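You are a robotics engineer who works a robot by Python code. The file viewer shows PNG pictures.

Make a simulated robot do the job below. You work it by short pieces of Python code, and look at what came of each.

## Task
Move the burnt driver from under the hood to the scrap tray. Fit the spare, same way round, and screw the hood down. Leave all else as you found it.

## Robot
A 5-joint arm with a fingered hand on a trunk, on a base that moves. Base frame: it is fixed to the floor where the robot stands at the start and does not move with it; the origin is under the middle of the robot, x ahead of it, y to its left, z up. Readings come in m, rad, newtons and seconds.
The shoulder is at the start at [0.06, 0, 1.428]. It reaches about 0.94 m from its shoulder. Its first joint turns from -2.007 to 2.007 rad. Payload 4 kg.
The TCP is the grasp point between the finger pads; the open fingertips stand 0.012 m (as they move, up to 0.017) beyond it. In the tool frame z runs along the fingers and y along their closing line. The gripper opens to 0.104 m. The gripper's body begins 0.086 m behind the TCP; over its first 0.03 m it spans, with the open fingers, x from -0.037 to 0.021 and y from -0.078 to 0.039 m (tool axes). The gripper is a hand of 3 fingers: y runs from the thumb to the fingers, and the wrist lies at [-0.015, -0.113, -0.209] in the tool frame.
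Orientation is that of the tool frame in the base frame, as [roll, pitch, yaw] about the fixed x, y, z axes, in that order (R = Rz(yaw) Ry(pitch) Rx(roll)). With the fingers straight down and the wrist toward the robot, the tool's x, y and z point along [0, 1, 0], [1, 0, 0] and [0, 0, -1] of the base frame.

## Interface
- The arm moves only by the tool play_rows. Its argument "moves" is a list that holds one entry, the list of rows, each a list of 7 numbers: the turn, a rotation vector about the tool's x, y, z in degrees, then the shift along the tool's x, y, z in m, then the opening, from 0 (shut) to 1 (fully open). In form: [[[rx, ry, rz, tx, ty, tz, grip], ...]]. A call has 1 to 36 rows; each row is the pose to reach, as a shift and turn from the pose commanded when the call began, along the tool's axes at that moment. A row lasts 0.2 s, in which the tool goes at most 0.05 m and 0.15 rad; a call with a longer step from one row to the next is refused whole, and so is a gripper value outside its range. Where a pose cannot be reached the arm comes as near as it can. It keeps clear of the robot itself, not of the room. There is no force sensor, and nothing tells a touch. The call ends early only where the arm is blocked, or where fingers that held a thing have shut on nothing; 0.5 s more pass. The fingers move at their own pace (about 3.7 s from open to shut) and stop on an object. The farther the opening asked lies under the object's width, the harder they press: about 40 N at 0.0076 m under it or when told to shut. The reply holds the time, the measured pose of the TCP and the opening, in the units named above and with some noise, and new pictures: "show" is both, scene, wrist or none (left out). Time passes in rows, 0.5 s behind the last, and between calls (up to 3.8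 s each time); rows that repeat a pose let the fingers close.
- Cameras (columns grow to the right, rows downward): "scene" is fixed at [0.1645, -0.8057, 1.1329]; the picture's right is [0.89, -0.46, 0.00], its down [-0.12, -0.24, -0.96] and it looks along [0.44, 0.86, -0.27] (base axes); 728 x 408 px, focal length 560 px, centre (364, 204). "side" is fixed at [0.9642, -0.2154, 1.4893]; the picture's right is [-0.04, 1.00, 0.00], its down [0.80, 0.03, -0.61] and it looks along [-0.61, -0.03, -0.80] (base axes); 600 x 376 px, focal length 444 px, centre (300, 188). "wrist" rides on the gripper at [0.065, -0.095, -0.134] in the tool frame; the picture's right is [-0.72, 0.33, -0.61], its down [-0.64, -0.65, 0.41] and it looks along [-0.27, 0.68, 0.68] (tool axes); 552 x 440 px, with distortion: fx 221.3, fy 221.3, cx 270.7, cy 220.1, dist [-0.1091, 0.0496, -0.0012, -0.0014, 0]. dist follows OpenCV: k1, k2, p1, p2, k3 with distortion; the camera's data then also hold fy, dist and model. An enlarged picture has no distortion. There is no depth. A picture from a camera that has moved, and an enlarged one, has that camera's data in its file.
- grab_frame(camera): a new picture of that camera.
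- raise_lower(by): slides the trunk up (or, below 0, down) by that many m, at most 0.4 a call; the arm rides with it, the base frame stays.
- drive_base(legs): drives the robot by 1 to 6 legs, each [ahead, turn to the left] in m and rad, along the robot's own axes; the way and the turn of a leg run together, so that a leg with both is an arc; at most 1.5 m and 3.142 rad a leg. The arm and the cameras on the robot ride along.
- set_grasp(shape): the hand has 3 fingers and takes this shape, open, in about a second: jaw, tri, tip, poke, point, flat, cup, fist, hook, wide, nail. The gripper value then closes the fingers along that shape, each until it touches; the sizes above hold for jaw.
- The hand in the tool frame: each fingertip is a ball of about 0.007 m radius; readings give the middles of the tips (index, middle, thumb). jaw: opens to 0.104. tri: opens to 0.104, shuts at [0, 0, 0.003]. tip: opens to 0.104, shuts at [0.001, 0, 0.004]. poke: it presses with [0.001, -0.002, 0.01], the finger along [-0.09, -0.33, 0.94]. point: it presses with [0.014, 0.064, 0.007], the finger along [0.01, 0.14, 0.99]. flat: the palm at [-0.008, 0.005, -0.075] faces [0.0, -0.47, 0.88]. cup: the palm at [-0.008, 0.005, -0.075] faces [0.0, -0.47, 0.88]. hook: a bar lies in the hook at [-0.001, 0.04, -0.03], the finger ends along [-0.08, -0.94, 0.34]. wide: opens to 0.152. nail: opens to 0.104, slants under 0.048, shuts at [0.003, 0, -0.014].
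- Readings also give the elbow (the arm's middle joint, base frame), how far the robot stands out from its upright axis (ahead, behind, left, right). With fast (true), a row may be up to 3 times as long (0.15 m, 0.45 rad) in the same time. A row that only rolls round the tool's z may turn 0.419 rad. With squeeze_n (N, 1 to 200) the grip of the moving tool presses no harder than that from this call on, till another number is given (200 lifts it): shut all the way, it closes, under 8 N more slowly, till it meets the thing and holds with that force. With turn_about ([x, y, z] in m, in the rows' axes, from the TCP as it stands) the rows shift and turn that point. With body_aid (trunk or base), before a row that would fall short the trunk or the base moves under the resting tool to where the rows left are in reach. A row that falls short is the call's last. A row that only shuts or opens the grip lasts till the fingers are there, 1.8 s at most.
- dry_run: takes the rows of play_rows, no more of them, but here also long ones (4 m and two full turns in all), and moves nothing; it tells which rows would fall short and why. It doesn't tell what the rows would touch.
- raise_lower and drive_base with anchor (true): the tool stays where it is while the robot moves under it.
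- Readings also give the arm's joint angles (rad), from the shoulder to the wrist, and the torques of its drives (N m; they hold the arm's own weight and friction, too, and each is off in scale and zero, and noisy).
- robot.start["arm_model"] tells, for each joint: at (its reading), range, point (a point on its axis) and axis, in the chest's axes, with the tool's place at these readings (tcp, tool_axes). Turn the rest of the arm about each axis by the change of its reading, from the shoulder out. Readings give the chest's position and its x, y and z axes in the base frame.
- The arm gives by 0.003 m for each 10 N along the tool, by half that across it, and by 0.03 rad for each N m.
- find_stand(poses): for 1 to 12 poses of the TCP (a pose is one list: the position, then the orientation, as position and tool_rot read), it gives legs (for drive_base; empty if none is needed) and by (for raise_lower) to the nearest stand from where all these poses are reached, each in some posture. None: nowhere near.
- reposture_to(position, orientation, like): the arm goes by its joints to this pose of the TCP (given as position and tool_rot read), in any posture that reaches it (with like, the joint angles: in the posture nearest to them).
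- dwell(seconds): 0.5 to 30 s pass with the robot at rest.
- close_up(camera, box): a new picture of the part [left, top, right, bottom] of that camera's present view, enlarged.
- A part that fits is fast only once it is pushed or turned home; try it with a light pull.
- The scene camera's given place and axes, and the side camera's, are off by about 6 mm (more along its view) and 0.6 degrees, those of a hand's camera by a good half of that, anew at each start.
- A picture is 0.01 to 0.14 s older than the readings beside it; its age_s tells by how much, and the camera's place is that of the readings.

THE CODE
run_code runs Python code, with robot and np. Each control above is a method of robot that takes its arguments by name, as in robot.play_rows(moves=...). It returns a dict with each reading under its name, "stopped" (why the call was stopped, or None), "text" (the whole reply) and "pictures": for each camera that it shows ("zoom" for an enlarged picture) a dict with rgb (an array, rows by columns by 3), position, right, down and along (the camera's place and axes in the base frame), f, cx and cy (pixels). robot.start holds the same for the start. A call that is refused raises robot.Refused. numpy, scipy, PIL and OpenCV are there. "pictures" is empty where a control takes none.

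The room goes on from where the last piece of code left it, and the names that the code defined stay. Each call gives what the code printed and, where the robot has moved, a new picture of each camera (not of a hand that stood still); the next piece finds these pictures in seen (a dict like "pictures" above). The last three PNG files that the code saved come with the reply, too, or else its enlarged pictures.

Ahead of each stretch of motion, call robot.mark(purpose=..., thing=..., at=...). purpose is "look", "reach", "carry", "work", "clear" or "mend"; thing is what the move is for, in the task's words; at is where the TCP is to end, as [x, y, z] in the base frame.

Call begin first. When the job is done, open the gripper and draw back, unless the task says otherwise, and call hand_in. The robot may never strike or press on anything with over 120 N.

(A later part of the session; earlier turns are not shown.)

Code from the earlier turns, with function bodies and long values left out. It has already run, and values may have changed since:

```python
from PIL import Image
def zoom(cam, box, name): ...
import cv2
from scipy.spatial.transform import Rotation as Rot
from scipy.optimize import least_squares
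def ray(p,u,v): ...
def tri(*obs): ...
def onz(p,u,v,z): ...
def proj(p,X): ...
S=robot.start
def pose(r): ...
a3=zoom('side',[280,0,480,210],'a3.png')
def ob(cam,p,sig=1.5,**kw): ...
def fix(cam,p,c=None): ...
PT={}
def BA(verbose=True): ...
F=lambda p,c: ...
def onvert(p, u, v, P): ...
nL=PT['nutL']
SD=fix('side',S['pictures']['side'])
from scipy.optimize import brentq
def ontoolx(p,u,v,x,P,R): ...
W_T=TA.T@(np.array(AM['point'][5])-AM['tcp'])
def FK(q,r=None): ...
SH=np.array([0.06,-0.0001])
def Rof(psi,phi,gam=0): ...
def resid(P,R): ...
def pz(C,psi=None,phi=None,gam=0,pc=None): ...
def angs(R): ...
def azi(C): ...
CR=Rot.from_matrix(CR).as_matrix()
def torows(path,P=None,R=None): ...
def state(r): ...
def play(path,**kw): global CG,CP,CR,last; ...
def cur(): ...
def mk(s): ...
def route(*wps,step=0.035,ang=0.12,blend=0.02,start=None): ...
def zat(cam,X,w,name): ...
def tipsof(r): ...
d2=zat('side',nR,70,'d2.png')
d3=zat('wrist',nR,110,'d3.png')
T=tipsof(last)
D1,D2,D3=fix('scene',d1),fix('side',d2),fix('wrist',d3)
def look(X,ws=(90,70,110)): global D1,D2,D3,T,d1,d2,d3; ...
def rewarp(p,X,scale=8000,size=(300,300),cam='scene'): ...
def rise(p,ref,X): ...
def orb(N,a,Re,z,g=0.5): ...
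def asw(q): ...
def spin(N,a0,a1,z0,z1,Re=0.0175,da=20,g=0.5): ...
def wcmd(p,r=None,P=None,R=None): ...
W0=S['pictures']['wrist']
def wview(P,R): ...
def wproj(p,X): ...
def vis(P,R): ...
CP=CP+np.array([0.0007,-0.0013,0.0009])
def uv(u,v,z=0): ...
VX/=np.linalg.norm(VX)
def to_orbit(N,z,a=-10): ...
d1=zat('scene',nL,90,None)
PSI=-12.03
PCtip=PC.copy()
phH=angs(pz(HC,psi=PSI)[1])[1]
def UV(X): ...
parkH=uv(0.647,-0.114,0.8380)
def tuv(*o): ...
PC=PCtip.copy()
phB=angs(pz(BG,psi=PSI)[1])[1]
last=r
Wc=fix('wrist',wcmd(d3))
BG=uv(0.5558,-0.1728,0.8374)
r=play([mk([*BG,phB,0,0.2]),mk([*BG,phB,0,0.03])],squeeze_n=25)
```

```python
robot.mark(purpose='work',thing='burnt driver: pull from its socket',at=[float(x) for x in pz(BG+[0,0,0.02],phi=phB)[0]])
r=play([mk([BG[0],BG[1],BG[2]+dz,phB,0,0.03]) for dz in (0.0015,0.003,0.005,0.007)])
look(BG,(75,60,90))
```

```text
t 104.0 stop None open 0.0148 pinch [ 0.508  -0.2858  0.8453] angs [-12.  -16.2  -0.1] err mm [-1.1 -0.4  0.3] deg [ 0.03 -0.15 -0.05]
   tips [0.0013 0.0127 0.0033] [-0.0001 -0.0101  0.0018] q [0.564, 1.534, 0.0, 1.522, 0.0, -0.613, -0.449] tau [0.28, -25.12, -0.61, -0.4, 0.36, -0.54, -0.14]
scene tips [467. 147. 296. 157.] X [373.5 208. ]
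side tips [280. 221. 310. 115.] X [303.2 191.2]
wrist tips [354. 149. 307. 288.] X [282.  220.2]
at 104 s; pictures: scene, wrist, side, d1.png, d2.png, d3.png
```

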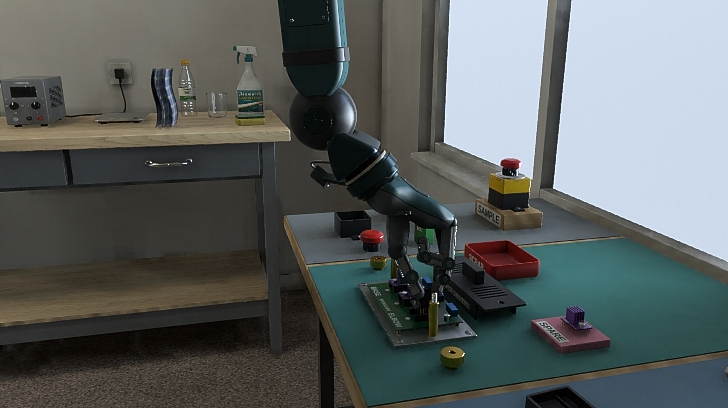

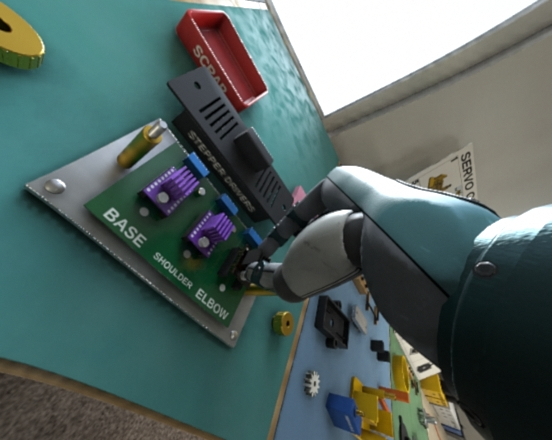

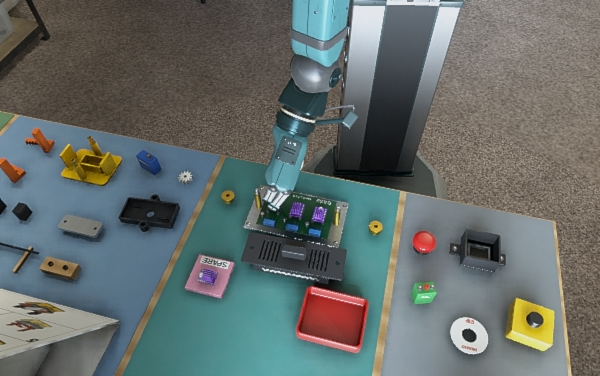

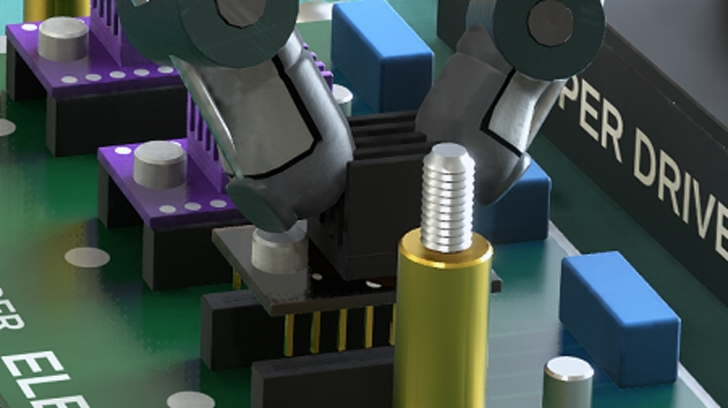

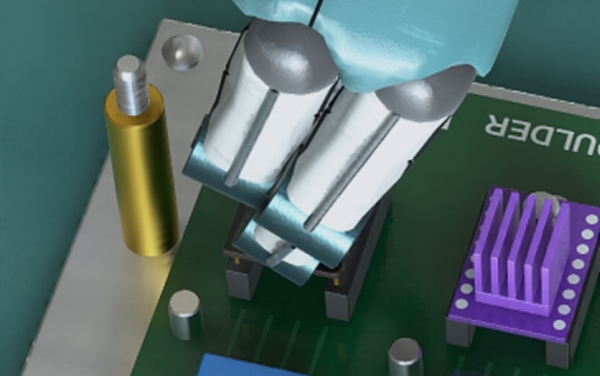

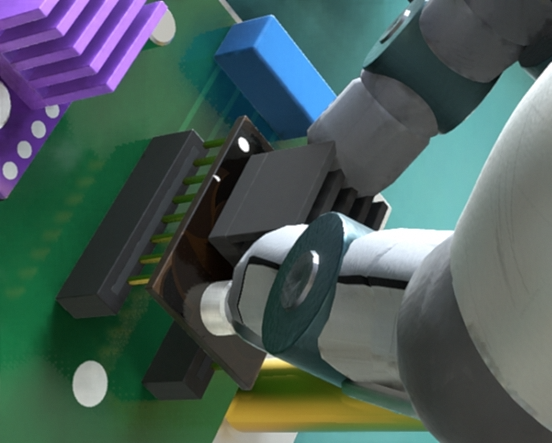

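```python
refB=(d1,d2,d3,CP.copy(),CR.copy(),last)
TR=uv(0.727,-0.030,0.8258)
robot.mark(purpose='carry',thing='burnt driver',at=[float(x) for x in pz(TR,phi=phB)[0]])
path=route([BG[0],BG[1],0.89,phB,0,0.03],[TR[0],TR[1],0.885,phB,0,0.03],[TR[0],TR[1],TR[2]+0.004,phB,0,0.03],step=0.03,blend=0.025)+[mk([*TR,phB,0,0.03])]
d=robot.dry_run(moves=[torows(path)]);print(d['text'])
if d['text'].startswith('every row'):
    r=play(path)
    look(TR,(110,90,110))
```

```text
every row is in reach
fingertips at the last pose, as now bent (base frame): [[0.717, -0.179, 0.825], [0.7, -0.173, 0.887], [0.694, -0.182, 0.827]]
t 106.9 stop None open 0.0148 pinch [ 0.7068 -0.1805  0.827 ] angs [  5.  -16.3   0.2] err mm [0.5 0.4 0.6] deg [-0.13  0.19  0.17]
   tips [0.0013 0.0127 0.0033] [-0.0001 -0.0101  0.0018] q [0.271, 1.822, 0.0, 0.726, 0.0, -0.101, -0.452] tau [-0.15, -26.3, -0.54, -2.81, 0.36, -0.29, -0.08]
scene tips [405. 196. 337. 208.] X [364.9 208.2]
side tips [308. 246. 296. 149.] X [300.3 190.8]
wrist tips [306. 157. 268. 267.] X [278.2 220.4]
at 107 s; pictures: scene, wrist, side, d1.png, d2.png, d3.png
```

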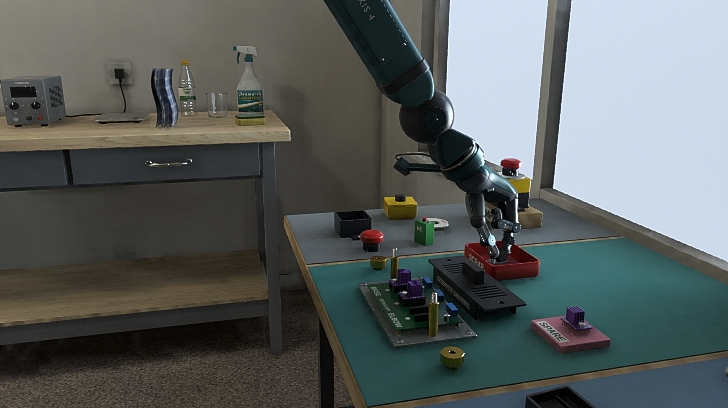

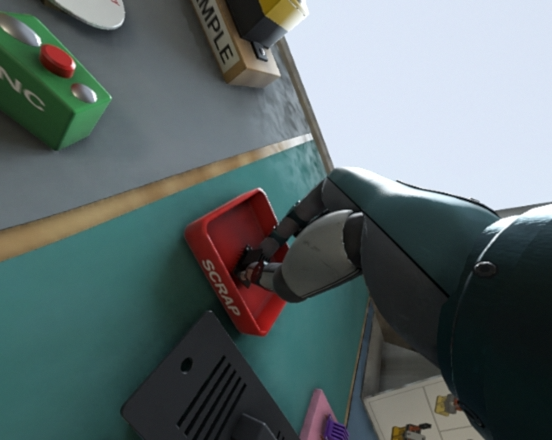

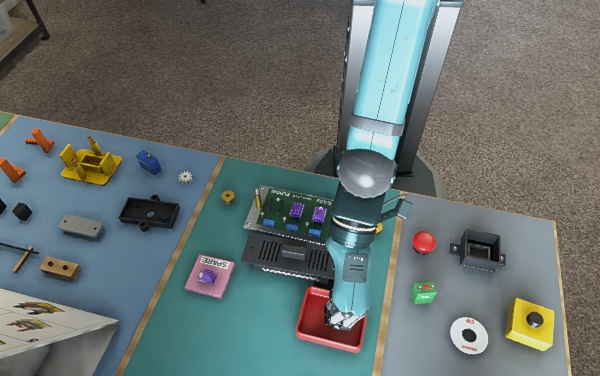

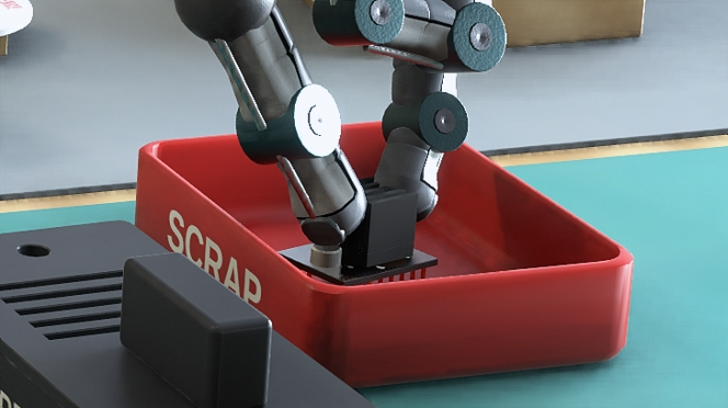

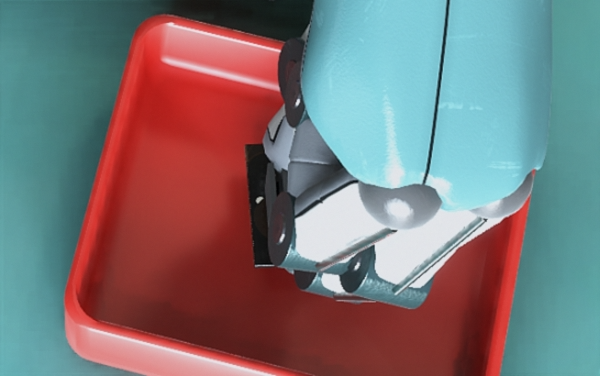

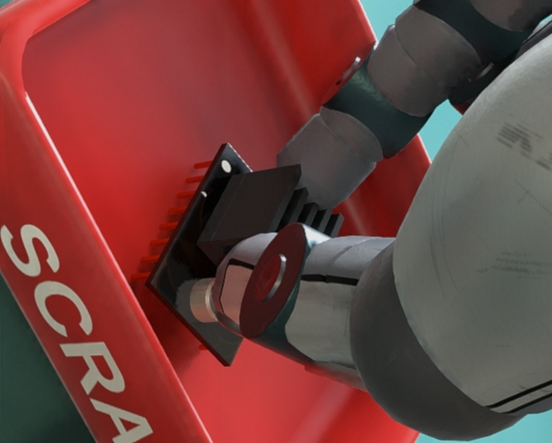

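```python
SK=uv(0.5518,-0.1736,0.8228)
h1=zat('scene',SK,55,'h1.png');h2=zat('side',SK,40,'h2.png')
h3=zoom('wrist',[270,290,470,440],'h3.png') if False else None
Image.fromarray(cv2.resize(S['pictures']['wrist']['rgb'][200:440,0:480],None,fx=2.2,fy=2.2,interpolation=cv2.INTER_CUBIC)).save('h3.png')
W0f=fix('wrist',W0)
print('leg foot',UV(onz(W0f,352,389,0.0)),UV(onz(W0f,383,370,0.0)),UV(onz(W0f,415,352,0.0)))
print('shelf foot',UV(onz(SD,47,39,0)),UV(onz(SD,203,2,0)),onz(SD,47,39,0),onz(SD,203,2,0))
print('shelf edge',UV(onz(SD,0,62,0.15)))
A3=fix('side',a3)
for z in (0.28,0.3,0.32): print('flange',z,onz(A3,217,263,z),onz(A3,219,310,z),onz(A3,361,312,z))
print('table edge far right',UV(onz(W0f,405,338,0.802)))
```

```text
leg foot [ 0.5242 -2.0669  0.    ] [ 0.6692 -3.0235  0.    ] [ 0.9706 -5.1806  0.    ]
shelf foot [-0.7681 -1.9414  0.    ] [-1.3422 -1.2308  0.    ] [-1.1557 -1.7387  0.    ] [-1.5691 -0.9241  0.    ]
shelf edge [-0.3706 -1.8592  0.15  ]
flange 0.28 [-0.1412 -0.1432  0.28  ] [-0.0173 -0.1398  0.28  ] [-0.0232  0.137   0.28  ]
flange 0.3 [-0.1229 -0.1445  0.3   ] [-0.0011 -0.1411  0.3   ] [-0.0069  0.1311  0.3   ]
flange 0.32 [-0.1046 -0.1457  0.32  ] [ 0.0152 -0.1424  0.32  ] [0.0095 0.1253 0.32  ]
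table edge far right [ 0.445  -1.1303  0.802 ]
at 107 s; pictures: h1.png, h2.png, h3.png
```

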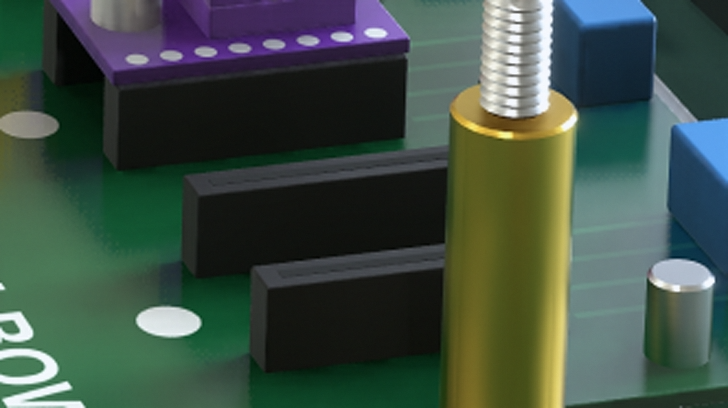

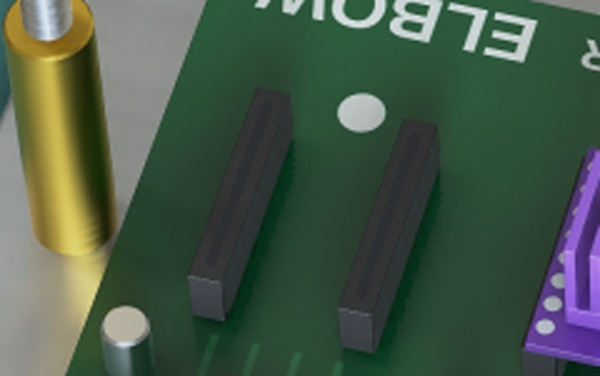

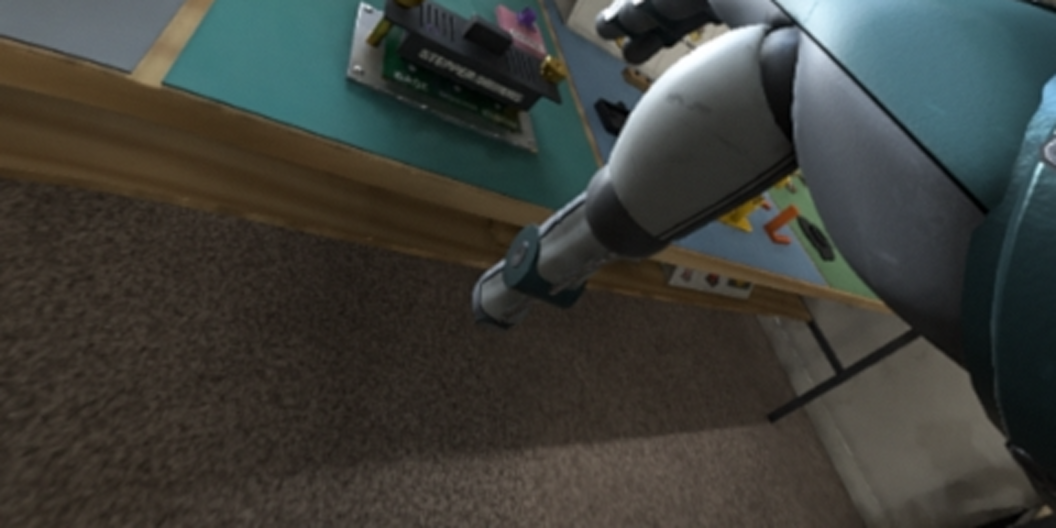

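```python
H1,H2=fix('scene',h1),fix('side',h2)
print('strip R near outer',tuv((H1,266,289),(H2,256,87)),'strip L near outer',tuv((H1,183,175),(H2,438,125)))
zs=tuv((H1,266,289),(H2,256,87))[0][2]
print('far',UV(onz(H2,188,275,zs)),UV(onz(H2,373,313,zs)),'slots',[UV(onz(H2,*q,zs)) for q in [(269,101),(211,263),(417,133),(360,296)]])
robot.mark(purpose='clear',thing='burnt driver',at=[0.64,-0.22,0.93])
s=[TR[0],TR[1],TR[2]-0.0005,phB,0,0.26]
path=[mk(s[:5]+[0.15]),mk(s)]+route([TR[0],TR[1],0.875,phB,0,0.28],[0.64,-0.22,0.93,-25,0,0.28],[SH[0]+0.62*np.cos(np.radians(-50)),0.62*np.sin(np.radians(-50)),0.94,-38,0,0.28],start=s,blend=0.04)
d=robot.dry_run(moves=[torows(path)]);print(d['text'])
r=play(path)
SP=uv(0.7149,-0.2383,0.8325)
SH0=SH.copy()
def stand_for(C,psi,phi,us):
    global SH
    def g(v):
        global SH
        SH=uv(us,v)[:2];R=Rof(psi,phi);return resid(C-R@PC,R)
    keep=SH.copy();vc=C@VX
    v=brentq(g,*((vc-1.2,vc) if psi>30 else (vc,vc+1.2)));out=uv(us,v)[:2];SH=keep;return out
sp=stand_for(SP,78,-38,0.19);R=Rof(78,-38);W=SP-R@PC+R@W_T
print(sp,UV(np.r_[sp,0]),np.linalg.norm(SP[:2]-sp),'wrist',np.linalg.norm(W[:2]-sp),W[2])
i1=zat('side',TR,90,'i1.png');i2=zat('side',SP,40,'i2.png');i3=zat('scene',SP,55,'i3.png')
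```

```text
strip R near outer (array([ 0.5374, -0.1852,  0.8227]), [0.0001, 0.0001]) strip L near outer (array([ 0.5375, -0.1618,  0.8228]), [0.0001, 0.0001])
far [ 0.5665 -0.1852  0.8227] [ 0.5663 -0.1619  0.8227] slots [array([ 0.5392, -0.1831,  0.8227]), array([ 0.5641, -0.183 ,  0.8227]), array([ 0.5393, -0.164 ,  0.8227]), array([ 0.5643, -0.1641,  0.8227])]
every row is in reach
fingertips at the last pose, as now bent (base frame): [[0.47, -0.477, 0.94], [0.459, -0.445, 0.994], [0.448, -0.473, 0.941]]
t 111.0 stop None open 0.0315 pinch [ 0.4581 -0.4732  0.9417] angs [ -8.9 -37.9  -0.1] err mm [0.2 2.5 1.6] deg [ 0.06 -0.08  0.05]
   tips [0.0004 0.0224 0.0042] [ 0.0002 -0.0238  0.0028] q [0.838, 1.379, 0.0, 1.541, 0.0, -0.67, -0.913] tau [0.89, -26.65, -0.54, -1.34, 0.39, -0.76, -0.22]
[ 0.0087 -0.871 ] [ 0.19   -0.8501  0.    ] 0.8061087514035546 wrist 0.6435531222683694 1.009685890345621
at 111 s; pictures: scene, wrist, side, i1.png, i2.png, i3.png
```

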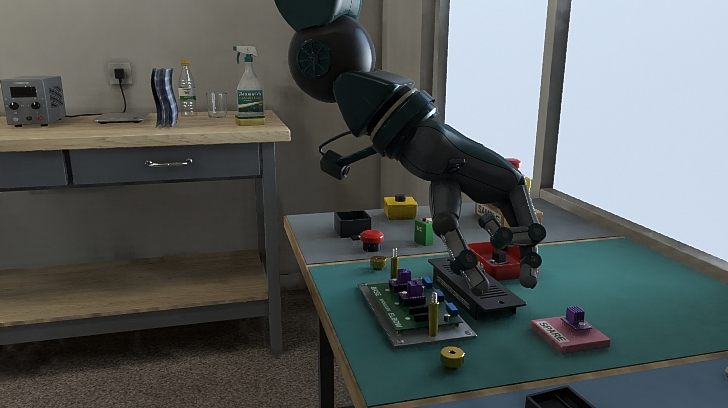

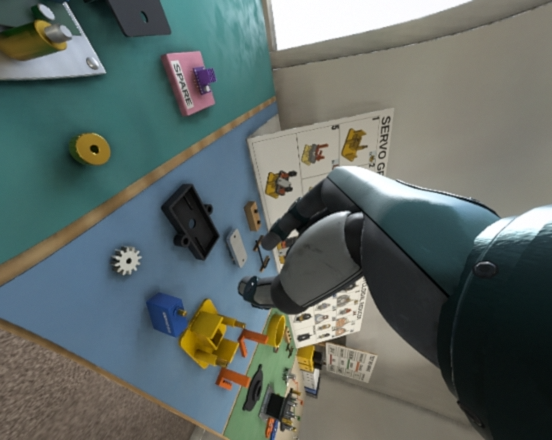

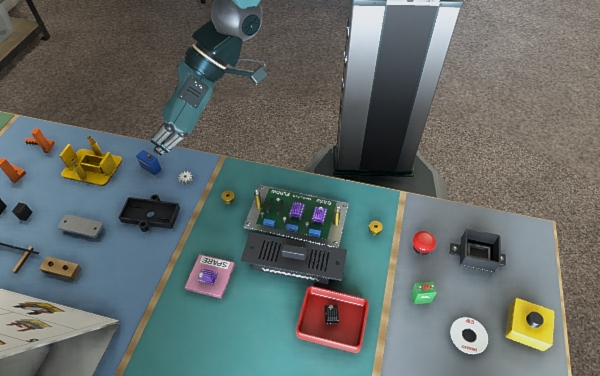

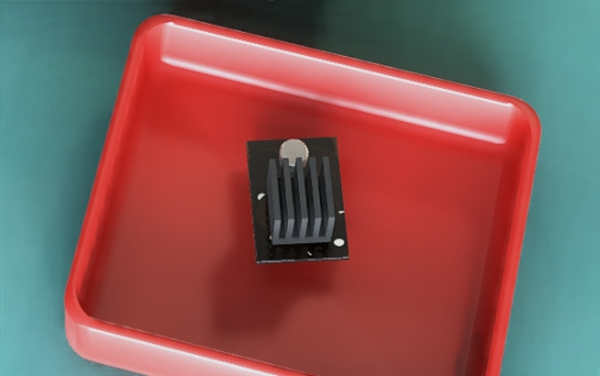

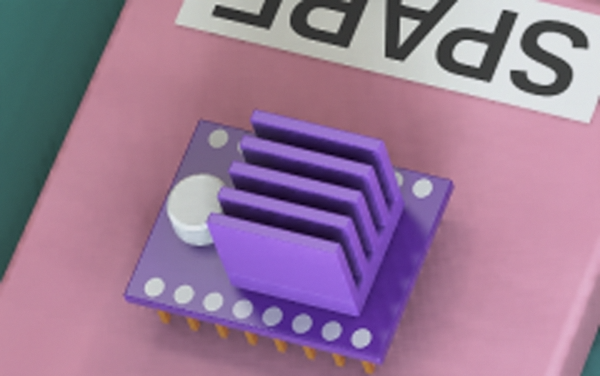

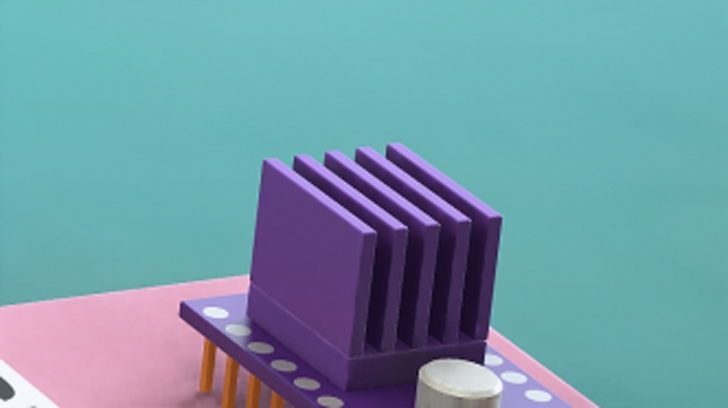

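```python
I2=fix('side',i2)
cs=np.array([UV(onz(I2,*q,0.8195)) for q in [(200,119),(454,181),(385,360),(124,294)]]);print(cs,cs.mean(0))
print('yaw',np.degrees(np.arctan2(*((cs[1]-cs[0]+cs[2]-cs[3])[1::-1]))),np.degrees(np.arctan2(*((cs[3]-cs[0]+cs[2]-cs[1])[1::-1]))))
robot.mark(purpose='reach',thing='spare driver',at=[float(x) for x in SP-Rof(78,-38)@PC])
r=robot.raise_lower(by=-0.21,anchor=True);last=r;print(r['text'])
assert not r['stopped'] and r['position'][2]>0.92
r=robot.drive_base(legs=[[0,1.580],[-0.931,0]]);last=r;print(r['text'])
```

```text
[[ 0.7041 -0.2568  0.8195]
 [ 0.7043 -0.2267  0.8195]
 [ 0.7261 -0.2264  0.8195]
 [ 0.7259 -0.2568  0.8195]] [ 0.7151 -0.2417  0.8195]
yaw 89.67391993529152 0.3125315776356864
time: 114.6
position: [0.4592, -0.4694, 0.9446]
tool_rot: [3.14, 0.662, 1.413]
opening: 0.0315
shape: tip
fingertips: [[0.0004, 0.0224, 0.0042], [-0.0094, -0.0041, -0.0481], [0.0002, -0.0238, 0.0028]]
joint angles: [0.84, 0.81, 0.0, 1.897, 0.0, -0.456, -0.913]
joint torques: [0.47, -22.64, -0.51, -3.27, 0.37, -0.7, -0.14]
elbow: [0.2388, -0.2, 1.4232]
trunk travel left (down, up): [-0.731, 0.259]
robot x, y, heading: [-0.0022, -0.0017, 0.004]
stands out: [0.51, 0.286, 0.326, 0.489]
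chest position: [0.0012, 0.0004, 1.2181]
chest axes: [[1.0, 0.0, 0.0], [0.0, 1.0, 0.0], [0.0, 0.0, 1.0]]
time: 123.2
position: [0.4767, -0.4615, 0.9437]
tool_rot: [3.14, 0.664, 2.997]
opening: 0.0315
shape: tip
fingertips: [[0.0004, 0.0224, 0.0042], [-0.0094, -0.0041, -0.0481], [0.0002, -0.0238, 0.0028]]
joint angles: [0.84, 0.812, 0.0, 1.897, 0.0, -0.459, -0.913]
joint torques: [0.46, -23.33, -0.56, -3.13, 0.36, -0.66, -0.2]
elbow: [0.2103, -0.6785, 1.425]
trunk travel left (down, up): [-0.731, 0.259]
robot x, y, heading: [0.0108, -0.9298, 1.582]
stands out: [0.509, 0.286, 0.326, 0.489]
chest position: [0.0113, -0.9242, 1.2183]
chest axes: [[-0.0108, 0.9999, 0.0001], [-0.9999, -0.0108, 0.0001], [0.0001, -0.0001, 1.0]]
at 123 s; pictures: scene, wrist, side
```

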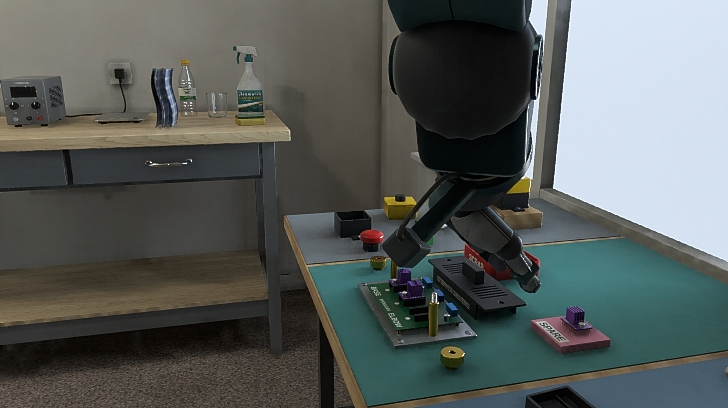

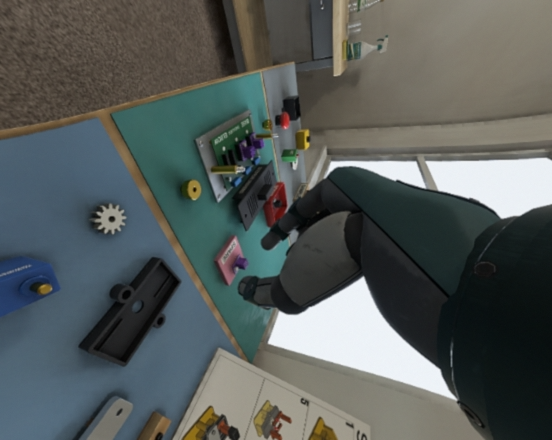

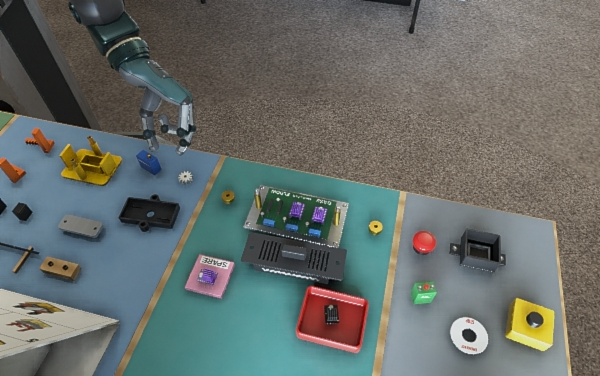

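```python
def restand(r):
    global SH,CP,CR
    M=np.array(r['chest axes']).T;SH=(np.array(r['chest position'])+M@[0.06,0,0])[:2]
    P1,R1=pose(r);P2,R2=FK(r['joint angles'],r);print('read',P1,angs(R1),'fk',P2,angs(Rot.from_matrix(R2).as_matrix()),'SH',SH)
    CP=(P1+P2)/2;CR=Rot.from_matrix([R1,R2]).mean().as_matrix();print('resid deg',np.degrees(resid(CP,CR)))
restand(last)
PT['studR']=uv(0.552,-0.2055,0.8604);PT['studL']=np.r_[nL[:2],0.8604]
j1=zat('wrist',PT['studR']-[0,0,0.03],130,'j1.png');j2=zat('wrist',SP,80,'j2.png');T=tipsof(last);j3=zat('side',T.mean(0),80,'j3.png')
for n in ['studR','studL','rivNR','rivFR','rivNL','plNR']: print(n,proj(fix('wrist',j1),PT[n]))
for n in ['foNR','foNL','foFR','trim']: print(n,proj(fix('wrist',j2),PT[n]))
print(proj(fix('side',j3),T))
```

```text
read [ 0.4767 -0.4615  0.9437] [ 81.7717 -38.0444  -0.0719] fk [ 0.4781 -0.4615  0.9445] [ 81.6905 -38.0001  -0.1115] SH [ 0.0107 -0.8642]
resid deg -0.01804635685129667
studR [361.5523 228.177 ]
studL [498.4926  86.4472]
rivNR [181.711  119.1282]
rivFR [259.259  340.3254]
rivNL [382.1883  -5.2577]
plNR [155.7848 100.28  ]
foNR [ 98.013  203.3414]
foNL [219.9389  25.4246]
foFR [173.1715 372.6697]
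trim [226.6311 255.3008]
[[415.3952 285.6766]
 [289.0887  38.3489]
 [217.7113 251.629 ]]
at 123 s; pictures: j1.png, j2.png, j3.png
```

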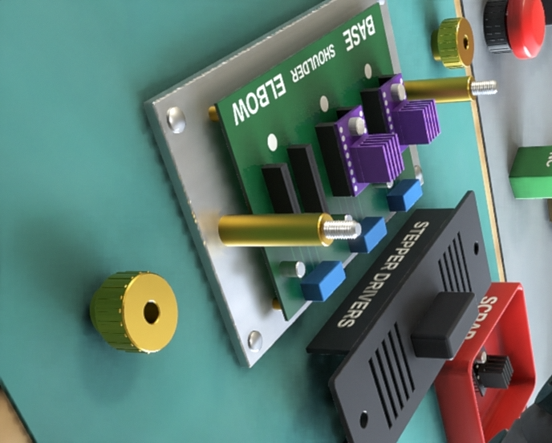

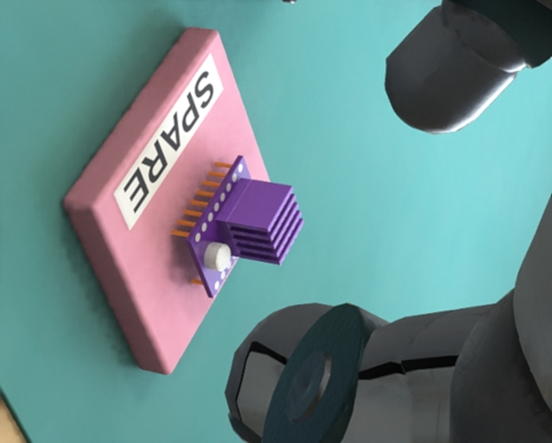

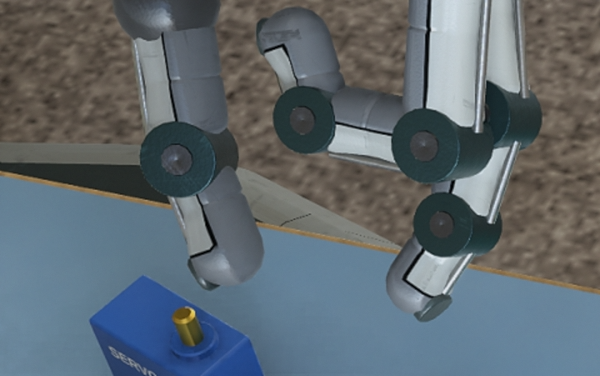

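```python
PC=np.array([0.0007,0.0004,0.0027])
SP=uv(0.7151,-0.2381,0.8325)
phS=angs(pz(SP,psi=77.7)[1])[1];print(phS)
path=route([SP[0],SP[1],0.872,phS,0,0.27],[SP[0],SP[1],SP[2]+0.002,phS,0,0.26],blend=0.025)
d=robot.dry_run(moves=[torows(path)]);print(d['text'])
if d['text'].startswith('every row'):
    r=play(path);print(r['chest position'])
    look(SP,(75,60,90))
```

```text
-38.030035247713165
every row is in reach
fingertips at the last pose, as now bent (base frame): [[0.655, -0.361, 0.834], [0.625, -0.381, 0.881], [0.644, -0.405, 0.835]]
t 125.3 stop None open 0.0298 pinch [ 0.6499 -0.38    0.8341] angs [ 77.7 -37.9   0.3] err mm [-0.2  2.3 -0.7] deg [-0.21  0.21 -0.02]
   tips [0.0003 0.0203 0.0037] [ 0.0002 -0.0203  0.0018] q [0.911, 1.494, 0.0, 0.763, 0.0, -0.003, -0.915] tau [0.65, -31.0, -0.46, -5.34, 0.35, -0.72, -0.11]
[0.0113, -0.9237, 1.2184]
scene tips [268. 129. 463. 265.] X [372.5 213.1]
side tips [427. 226. 195. 158.] X [300.9 195.2]
wrist tips [338. 101. 239. 339.] X [277.1 220.8]
at 125 s; pictures: scene, wrist, side, d1.png, d2.png, d3.png
```

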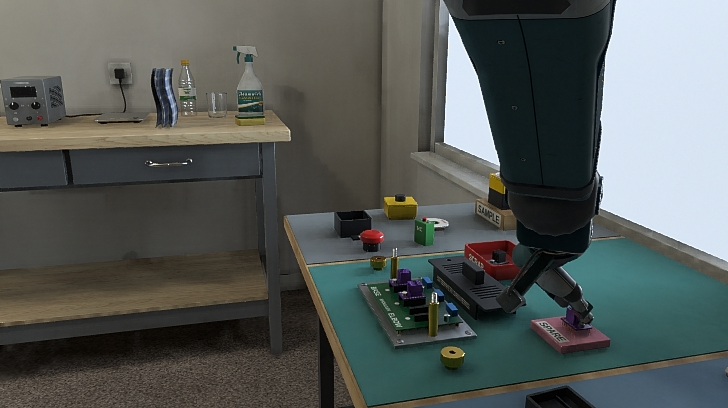

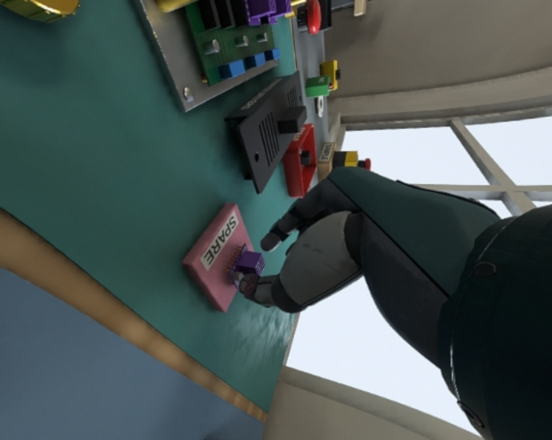

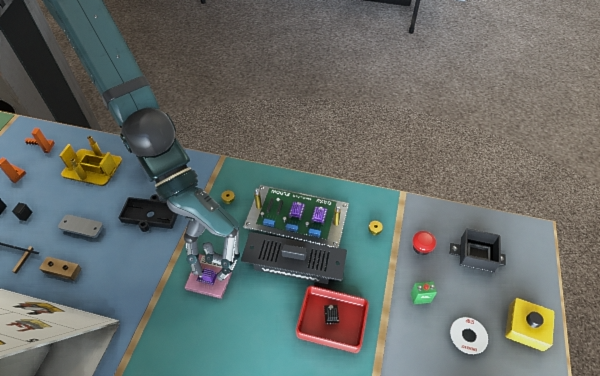

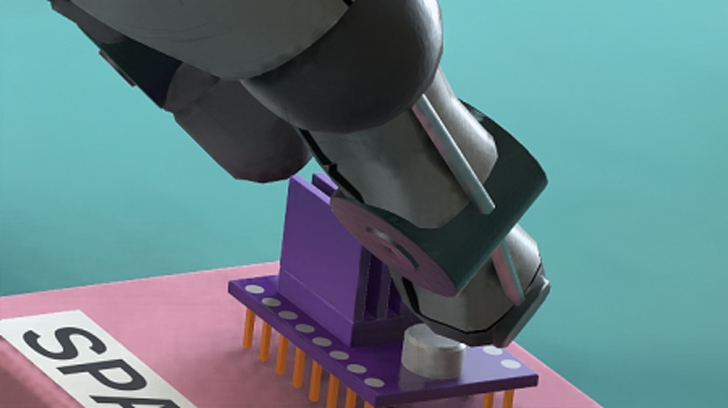

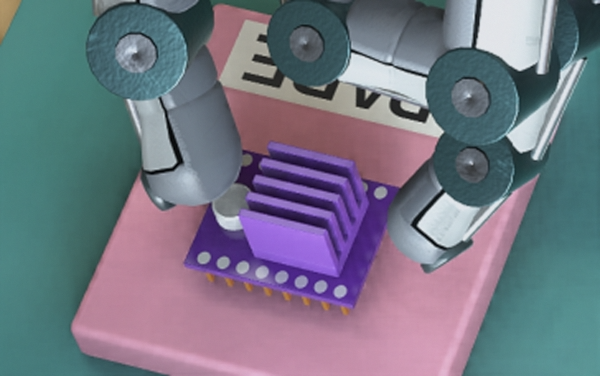

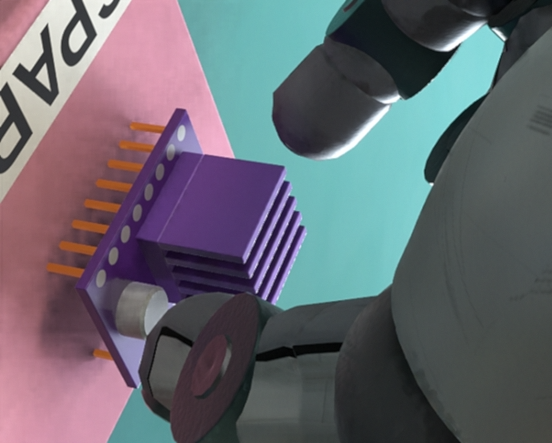

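```python
ti=tri((D2,432,222),(D1,255,122));tt=tri((D2,192,161),(D1,470,272));print(UV(ti[0]),ti[1],UV(tt[0]),tt[1],UV((ti[0]+tt[0])/2))
print('in tool',CR.T@(ti[0]-CP),CR.T@(tt[0]-CP))
def handfit(obs,sp=0.003,sr=0.25):
    """true tool pose from wrist-picture landmarks; obs: (raw zoom picture, X, u, v)"""
    def f(x):
        P=CP+x[:3];R=Rot.from_rotvec(x[3:]).as_matrix()@CR
        return np.r_[np.concatenate([(proj(fix('wrist',wcmd(p,None,P,R)),X)-[u,v])/1.5 for p,X,u,v in obs]),x[:3]/sp,x[3:]/np.radians(sr)]
    s=least_squares(f,np.zeros(6),x_scale=0.001);print('hand off (u,v,z mm)',(UV(s.x[:3])*1000).round(2),'deg',np.degrees(s.x[3:]).round(2),'res',(s.fun[:-6]*1.5).round(1));return s.x
x=handfit([(d3,uv(0.7041,-0.2568,0.8195),84,291),(d3,uv(0.7043,-0.2267,0.8195),186,109),(d3,uv(0.7259,-0.2568,0.8195),138,388),(d3,uv(0.7083,-0.2305,0.8352),286,166),(d3,uv(0.7083,-0.2457,0.8352),245,263),(d3,uv(0.7219,-0.2305,0.8352),308,232)])
print([UV(t) for t in T])
```

```text
[ 0.7145 -0.2151  0.8338] [0.0003, 0.0003] [ 0.7146 -0.2572  0.8344] [0.0001, 0.0001] [ 0.7146 -0.2361  0.8341]
in tool [0.0017 0.0234 0.0029] [ 0.0011 -0.0187  0.0026]
hand off (u,v,z mm) [-2.57  4.55  1.46] deg [-0.17 -0.04 -0.05] res [ 1.1  0.9 -0.2  1.8 -1.3  1.7  1.1  0.6 -1.  -3.3  0.2 -1.6]
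[array([ 0.7154, -0.216 ,  0.8332]), array([ 0.6903, -0.2402,  0.8787]), array([ 0.7141, -0.2566,  0.8349])]
at 125 s; pictures: none, as the robot has not moved
```

```python
CP=CP+uv(-0.0005,0.0023,-0.0004)
SP=uv(0.7151,-0.2384,0.8326)
r=play([mk([*SP,phS,0,0.22]),mk([*SP,phS,0,0.03])],squeeze_n=15)
look(SP,(75,60,90))
```

```text
t 126.9 stop None open 0.0112 pinch [ 0.6506 -0.3845  0.8298] angs [ 77.6 -38.    0.2] err mm [ 0.3 -0.7 -2. ] deg [-0.16  0.02 -0.05]
   tips [0.0011 0.0116 0.0046] [ 0.     -0.0137  0.0031] q [0.915, 1.494, 0.0, 0.768, 0.0, -0.009, -0.916] tau [0.38, -31.64, -0.56, -5.04, 0.4, -0.71, -0.16]
scene tips [319. 202. 447. 282.] X [364.4 213.4]
side tips [370. 227. 224. 186.] X [309.  194.6]
wrist tips [288. 165. 230. 317.] X [283.  221.8]
at 127 s; pictures: scene, wrist, side, d1.png, d2.png, d3.png
```

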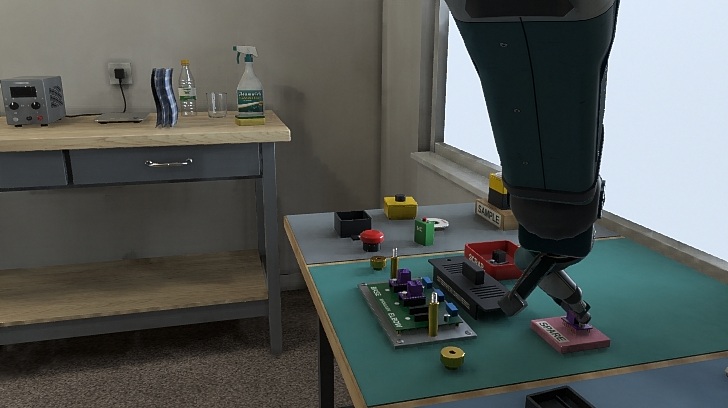

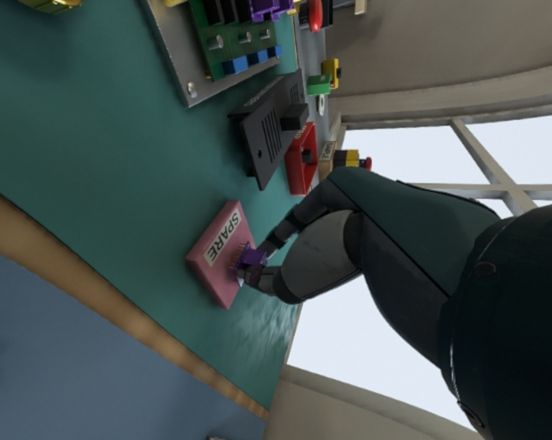

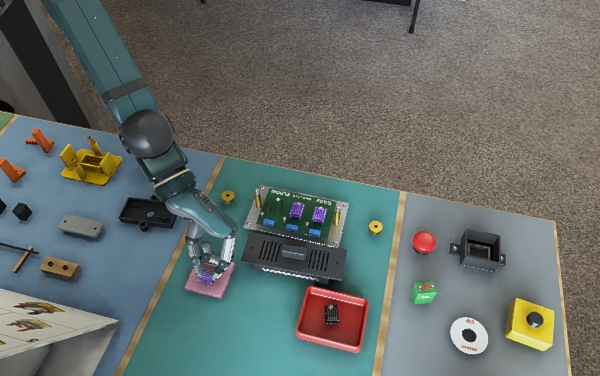

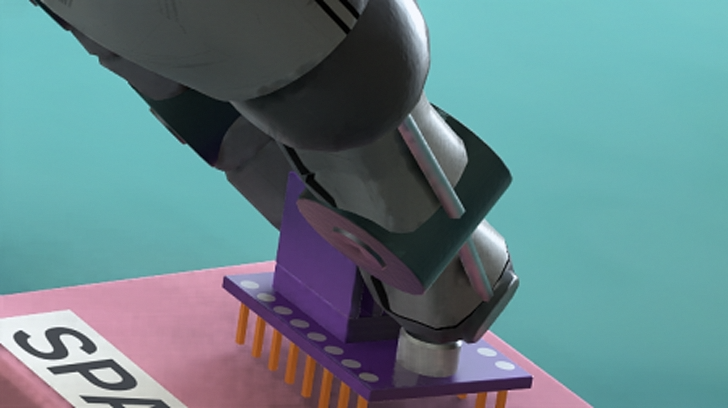

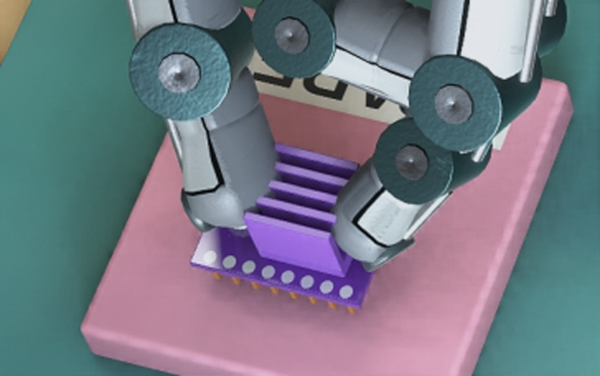

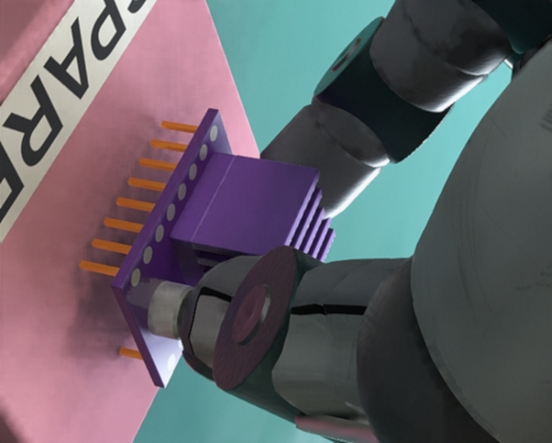

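```python
refS=(d3,last,CP.copy(),CR.copy())
SG=uv(0.5554,-0.17355,0.8375)
robot.mark(purpose='carry',thing='spare driver',at=[float(x) for x in SG-Rof(PSI,phS)@PC])
a=np.radians(azi(SP));tv=np.r_[SH+0.66*np.array([np.cos(a),np.sin(a)]),0.925]
s=[SP[0],SP[1],SP[2]+0.012,phS,0,0.03]
r=play([mk([SP[0],SP[1],SP[2]+0.004,phS,0,0.03]),mk(s)]+route([SP[0],SP[1],0.885,phS,0,0.03],[*tv,phS,0,0.03],start=s,blend=0.025))
look(tv,(110,70,90))
pl=stand_for(SG,PSI,phS,0.05);print(pl,np.linalg.norm(SG[:2]-pl))
M=np.array(last['chest axes']).T;h0=np.arctan2(M[1,0],M[0,0]);b0=np.array(last['chest position'][:2]);h1_=np.radians(48)
b1_=pl-0.06*np.array([np.cos(h1_),np.sin(h1_)]);dv=M[:2,:2].T@(b1_-b0);dh=h1_-h0
rho=-dv[1]/(1-np.cos(dh));legs=[[float(dv[0]-rho*np.sin(-dh)),0],[float(rho*-dh),float(dh)]];print(dv,legs)
```

```text
t 129.2 stop None open 0.0112 pinch [ 0.5358 -0.47    0.9237] angs [ 77.8 -37.9  -0. ] err mm [-2.3 -1.7 -0.5] deg [ 0.05  0.09 -0.14]
   tips [0.0011 0.0116 0.0046] [ 0.     -0.0137  0.0031] q [0.908, 0.916, 0.0, 1.726, 0.0, -0.389, -0.913] tau [0.83, -24.82, -0.6, -3.79, 0.37, -0.65, -0.18]
scene tips [320. 197. 431. 259.] X [366.4 207.5]
side tips [356. 205. 231. 172.] X [306.3 192.3]
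wrist tips [288. 163. 231. 316.] X [281.3 221. ]
[0.1041 0.2486] 0.6690260130949977
[ 1.127  -0.0648] [[0.9608873588281688, 0], [0.18250197981988073, -0.7438389459450316]]
at 129 s; pictures: scene, wrist, side, d1.png, d2.png, d3.png
```

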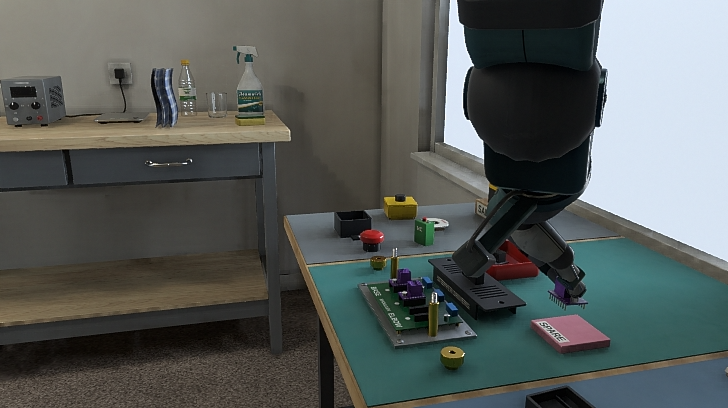

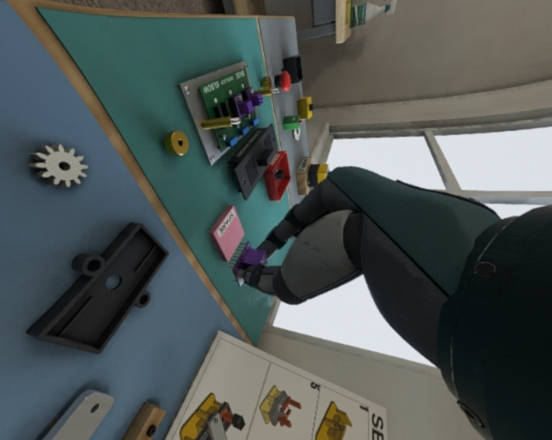

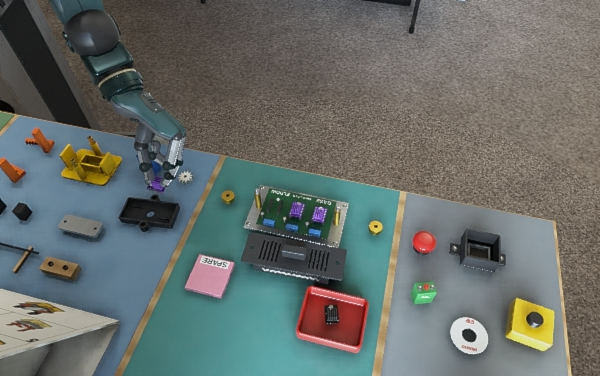

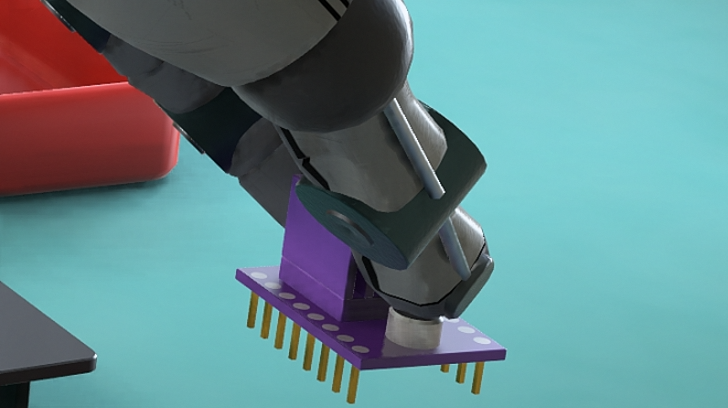

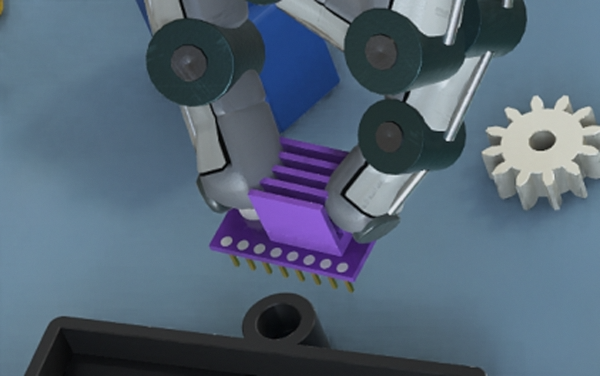

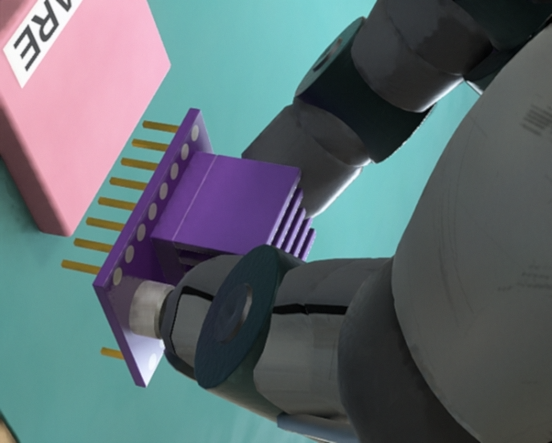

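```python
DM=dict(NL=(-.015,.011,0),NR=(-.015,-.011,0),FL=(.015,.011,0),FR=(.015,-.011,0),sNL=(-.004,.0068,.0157),sNR=(-.004,-.0068,.0157),sFL=(.0112,.0068,.0157),sFR=(.0112,-.0068,.0157))
def partfit(obs,X0,yaw0,model=DM):
    def f(x):
        R=Rot.from_euler('ZYX',x[3:],degrees=True).as_matrix()
        return np.concatenate([proj(p,x[:3]+R@np.array(model[n]))-q for p,d in obs for n,q in d.items()])
    s=least_squares(f,np.r_[X0,yaw0,0,0],x_scale=[.001]*3+[1]*3)
    print('part uvz',UV(s.x[:3]),'yaw,pitch,roll',s.x[3:].round(1),'res',s.fun.round(1));return s.x
oS=(D1,dict(NL=(362,361),FL=(236,268),NR=(508,350)))
oD=(D2,dict(NR=(208,246),FR=(356,278),sNR=(249,191),sFR=(322,206),sFL=(350,151)))
oW=(fix('wrist',wcmd(d3)),dict(NL=(100,286),FL=(198,109),NR=(147,387),sFL=(302,169),sFR=(316,230)))
partfit([oS,oD],tv,78);partfit([oW],tv,78);print(angs(CR),UV(CP+CR@PC))
partfit([(fix('wrist',wcmd(refS[0],refS[1],refS[2],refS[3])),dict(NL=(118,287),FL=(218,109),NR=(165,387),sFL=(320,170),sFR=(336,231)))],SP,78);
```

```text
part uvz [ 0.6209 -0.3496  0.9128] yaw,pitch,roll [78.9 -0.1  1.6] res [-0.4  0.9 -4.6  0.8 -2.2 -3.5 -1.4  2.6 -3.5 -0.4 -3.2  2.  -1.1  1.8  0.5  0.1]
part uvz [ 0.6256 -0.3486  0.9117] yaw,pitch,roll [78.1 -0.1  2. ] res [ 0.9  0.9  0.5 -0.1 -0.9 -0.5 -1.8 -1.6  1.3  1.4]
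[ 77.9822 -38.03     0.    ] [ 0.623  -0.3445  0.925 ]
part uvz [ 0.7174 -0.2419  0.822 ] yaw,pitch,roll [78.1 -0.8  1.8] res [ 0.5  0.7  0.2  0.2 -0.6 -0.6 -0.8 -1.4  0.7  1.2]
at 129 s; pictures: none, as the robot has not moved
```

```python
pl=stand_for(SG,-12.4,-39.7,0.06);print(pl,np.linalg.norm(SG[:2]-pl))
h1_=np.radians(47)
b1_=pl-0.06*np.array([np.cos(h1_),np.sin(h1_)]);dv=M[:2,:2].T@(b1_-b0);dh=h1_-h0
rho=-dv[1]/(1-np.cos(dh));legs=[[float(dv[0]-rho*np.sin(-dh)),0],[float(rho*-dh),float(dh)]];print(dv,legs)
r=robot.drive_base(legs=legs);last=r;print(r['text']);restand(r)
print(angs(pz(SG,psi=-12.4)[1]),angs(pz(SG,phi=-39.7)[1]))
```

```text
[0.1168 0.2603] 0.670927490440828
[ 1.1393 -0.0769] [[0.9471724096182976, 0], [0.21202042612345492, -0.761292238464975]]
time: 136.3
position: [0.7558, 0.1974, 0.9281]
tool_rot: [-3.138, 0.662, 2.176]
opening: 0.0098
shape: tip
fingertips: [[0.002, 0.0121, 0.0039], [-0.008, -0.0013, -0.0585], [0.0007, -0.0129, 0.0029]]
joint angles: [0.908, 0.916, 0.0, 1.724, 0.0, -0.386, -0.913]
joint torques: [-0.12, -25.73, -0.45, -3.38, 0.37, -0.67, -0.13]
elbow: [0.3952, 0.2478, 1.3964]
trunk travel left (down, up): [-0.731, 0.259]
robot x, y, heading: [0.0604, 0.2255, 0.83]
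stands out: [0.503, 0.286, 0.326, 0.545]
chest position: [0.0619, 0.2241, 1.2184]
chest axes: [[0.6764, 0.7365, 0.0002], [-0.7365, 0.6764, 0.0], [-0.0002, -0.0002, 1.0]]
read [0.7558 0.1974 0.9281] [ 34.5491 -37.93     0.1624] fk [0.7556 0.197  0.928 ] [ 34.6112 -37.859    0.0574] SH [0.1025 0.2683]
resid deg -0.09093040789172172
[-12.4    -38.8615   0.    ] [-11.854 -39.7     0.   ]
at 136 s; pictures: scene, wrist, side
```

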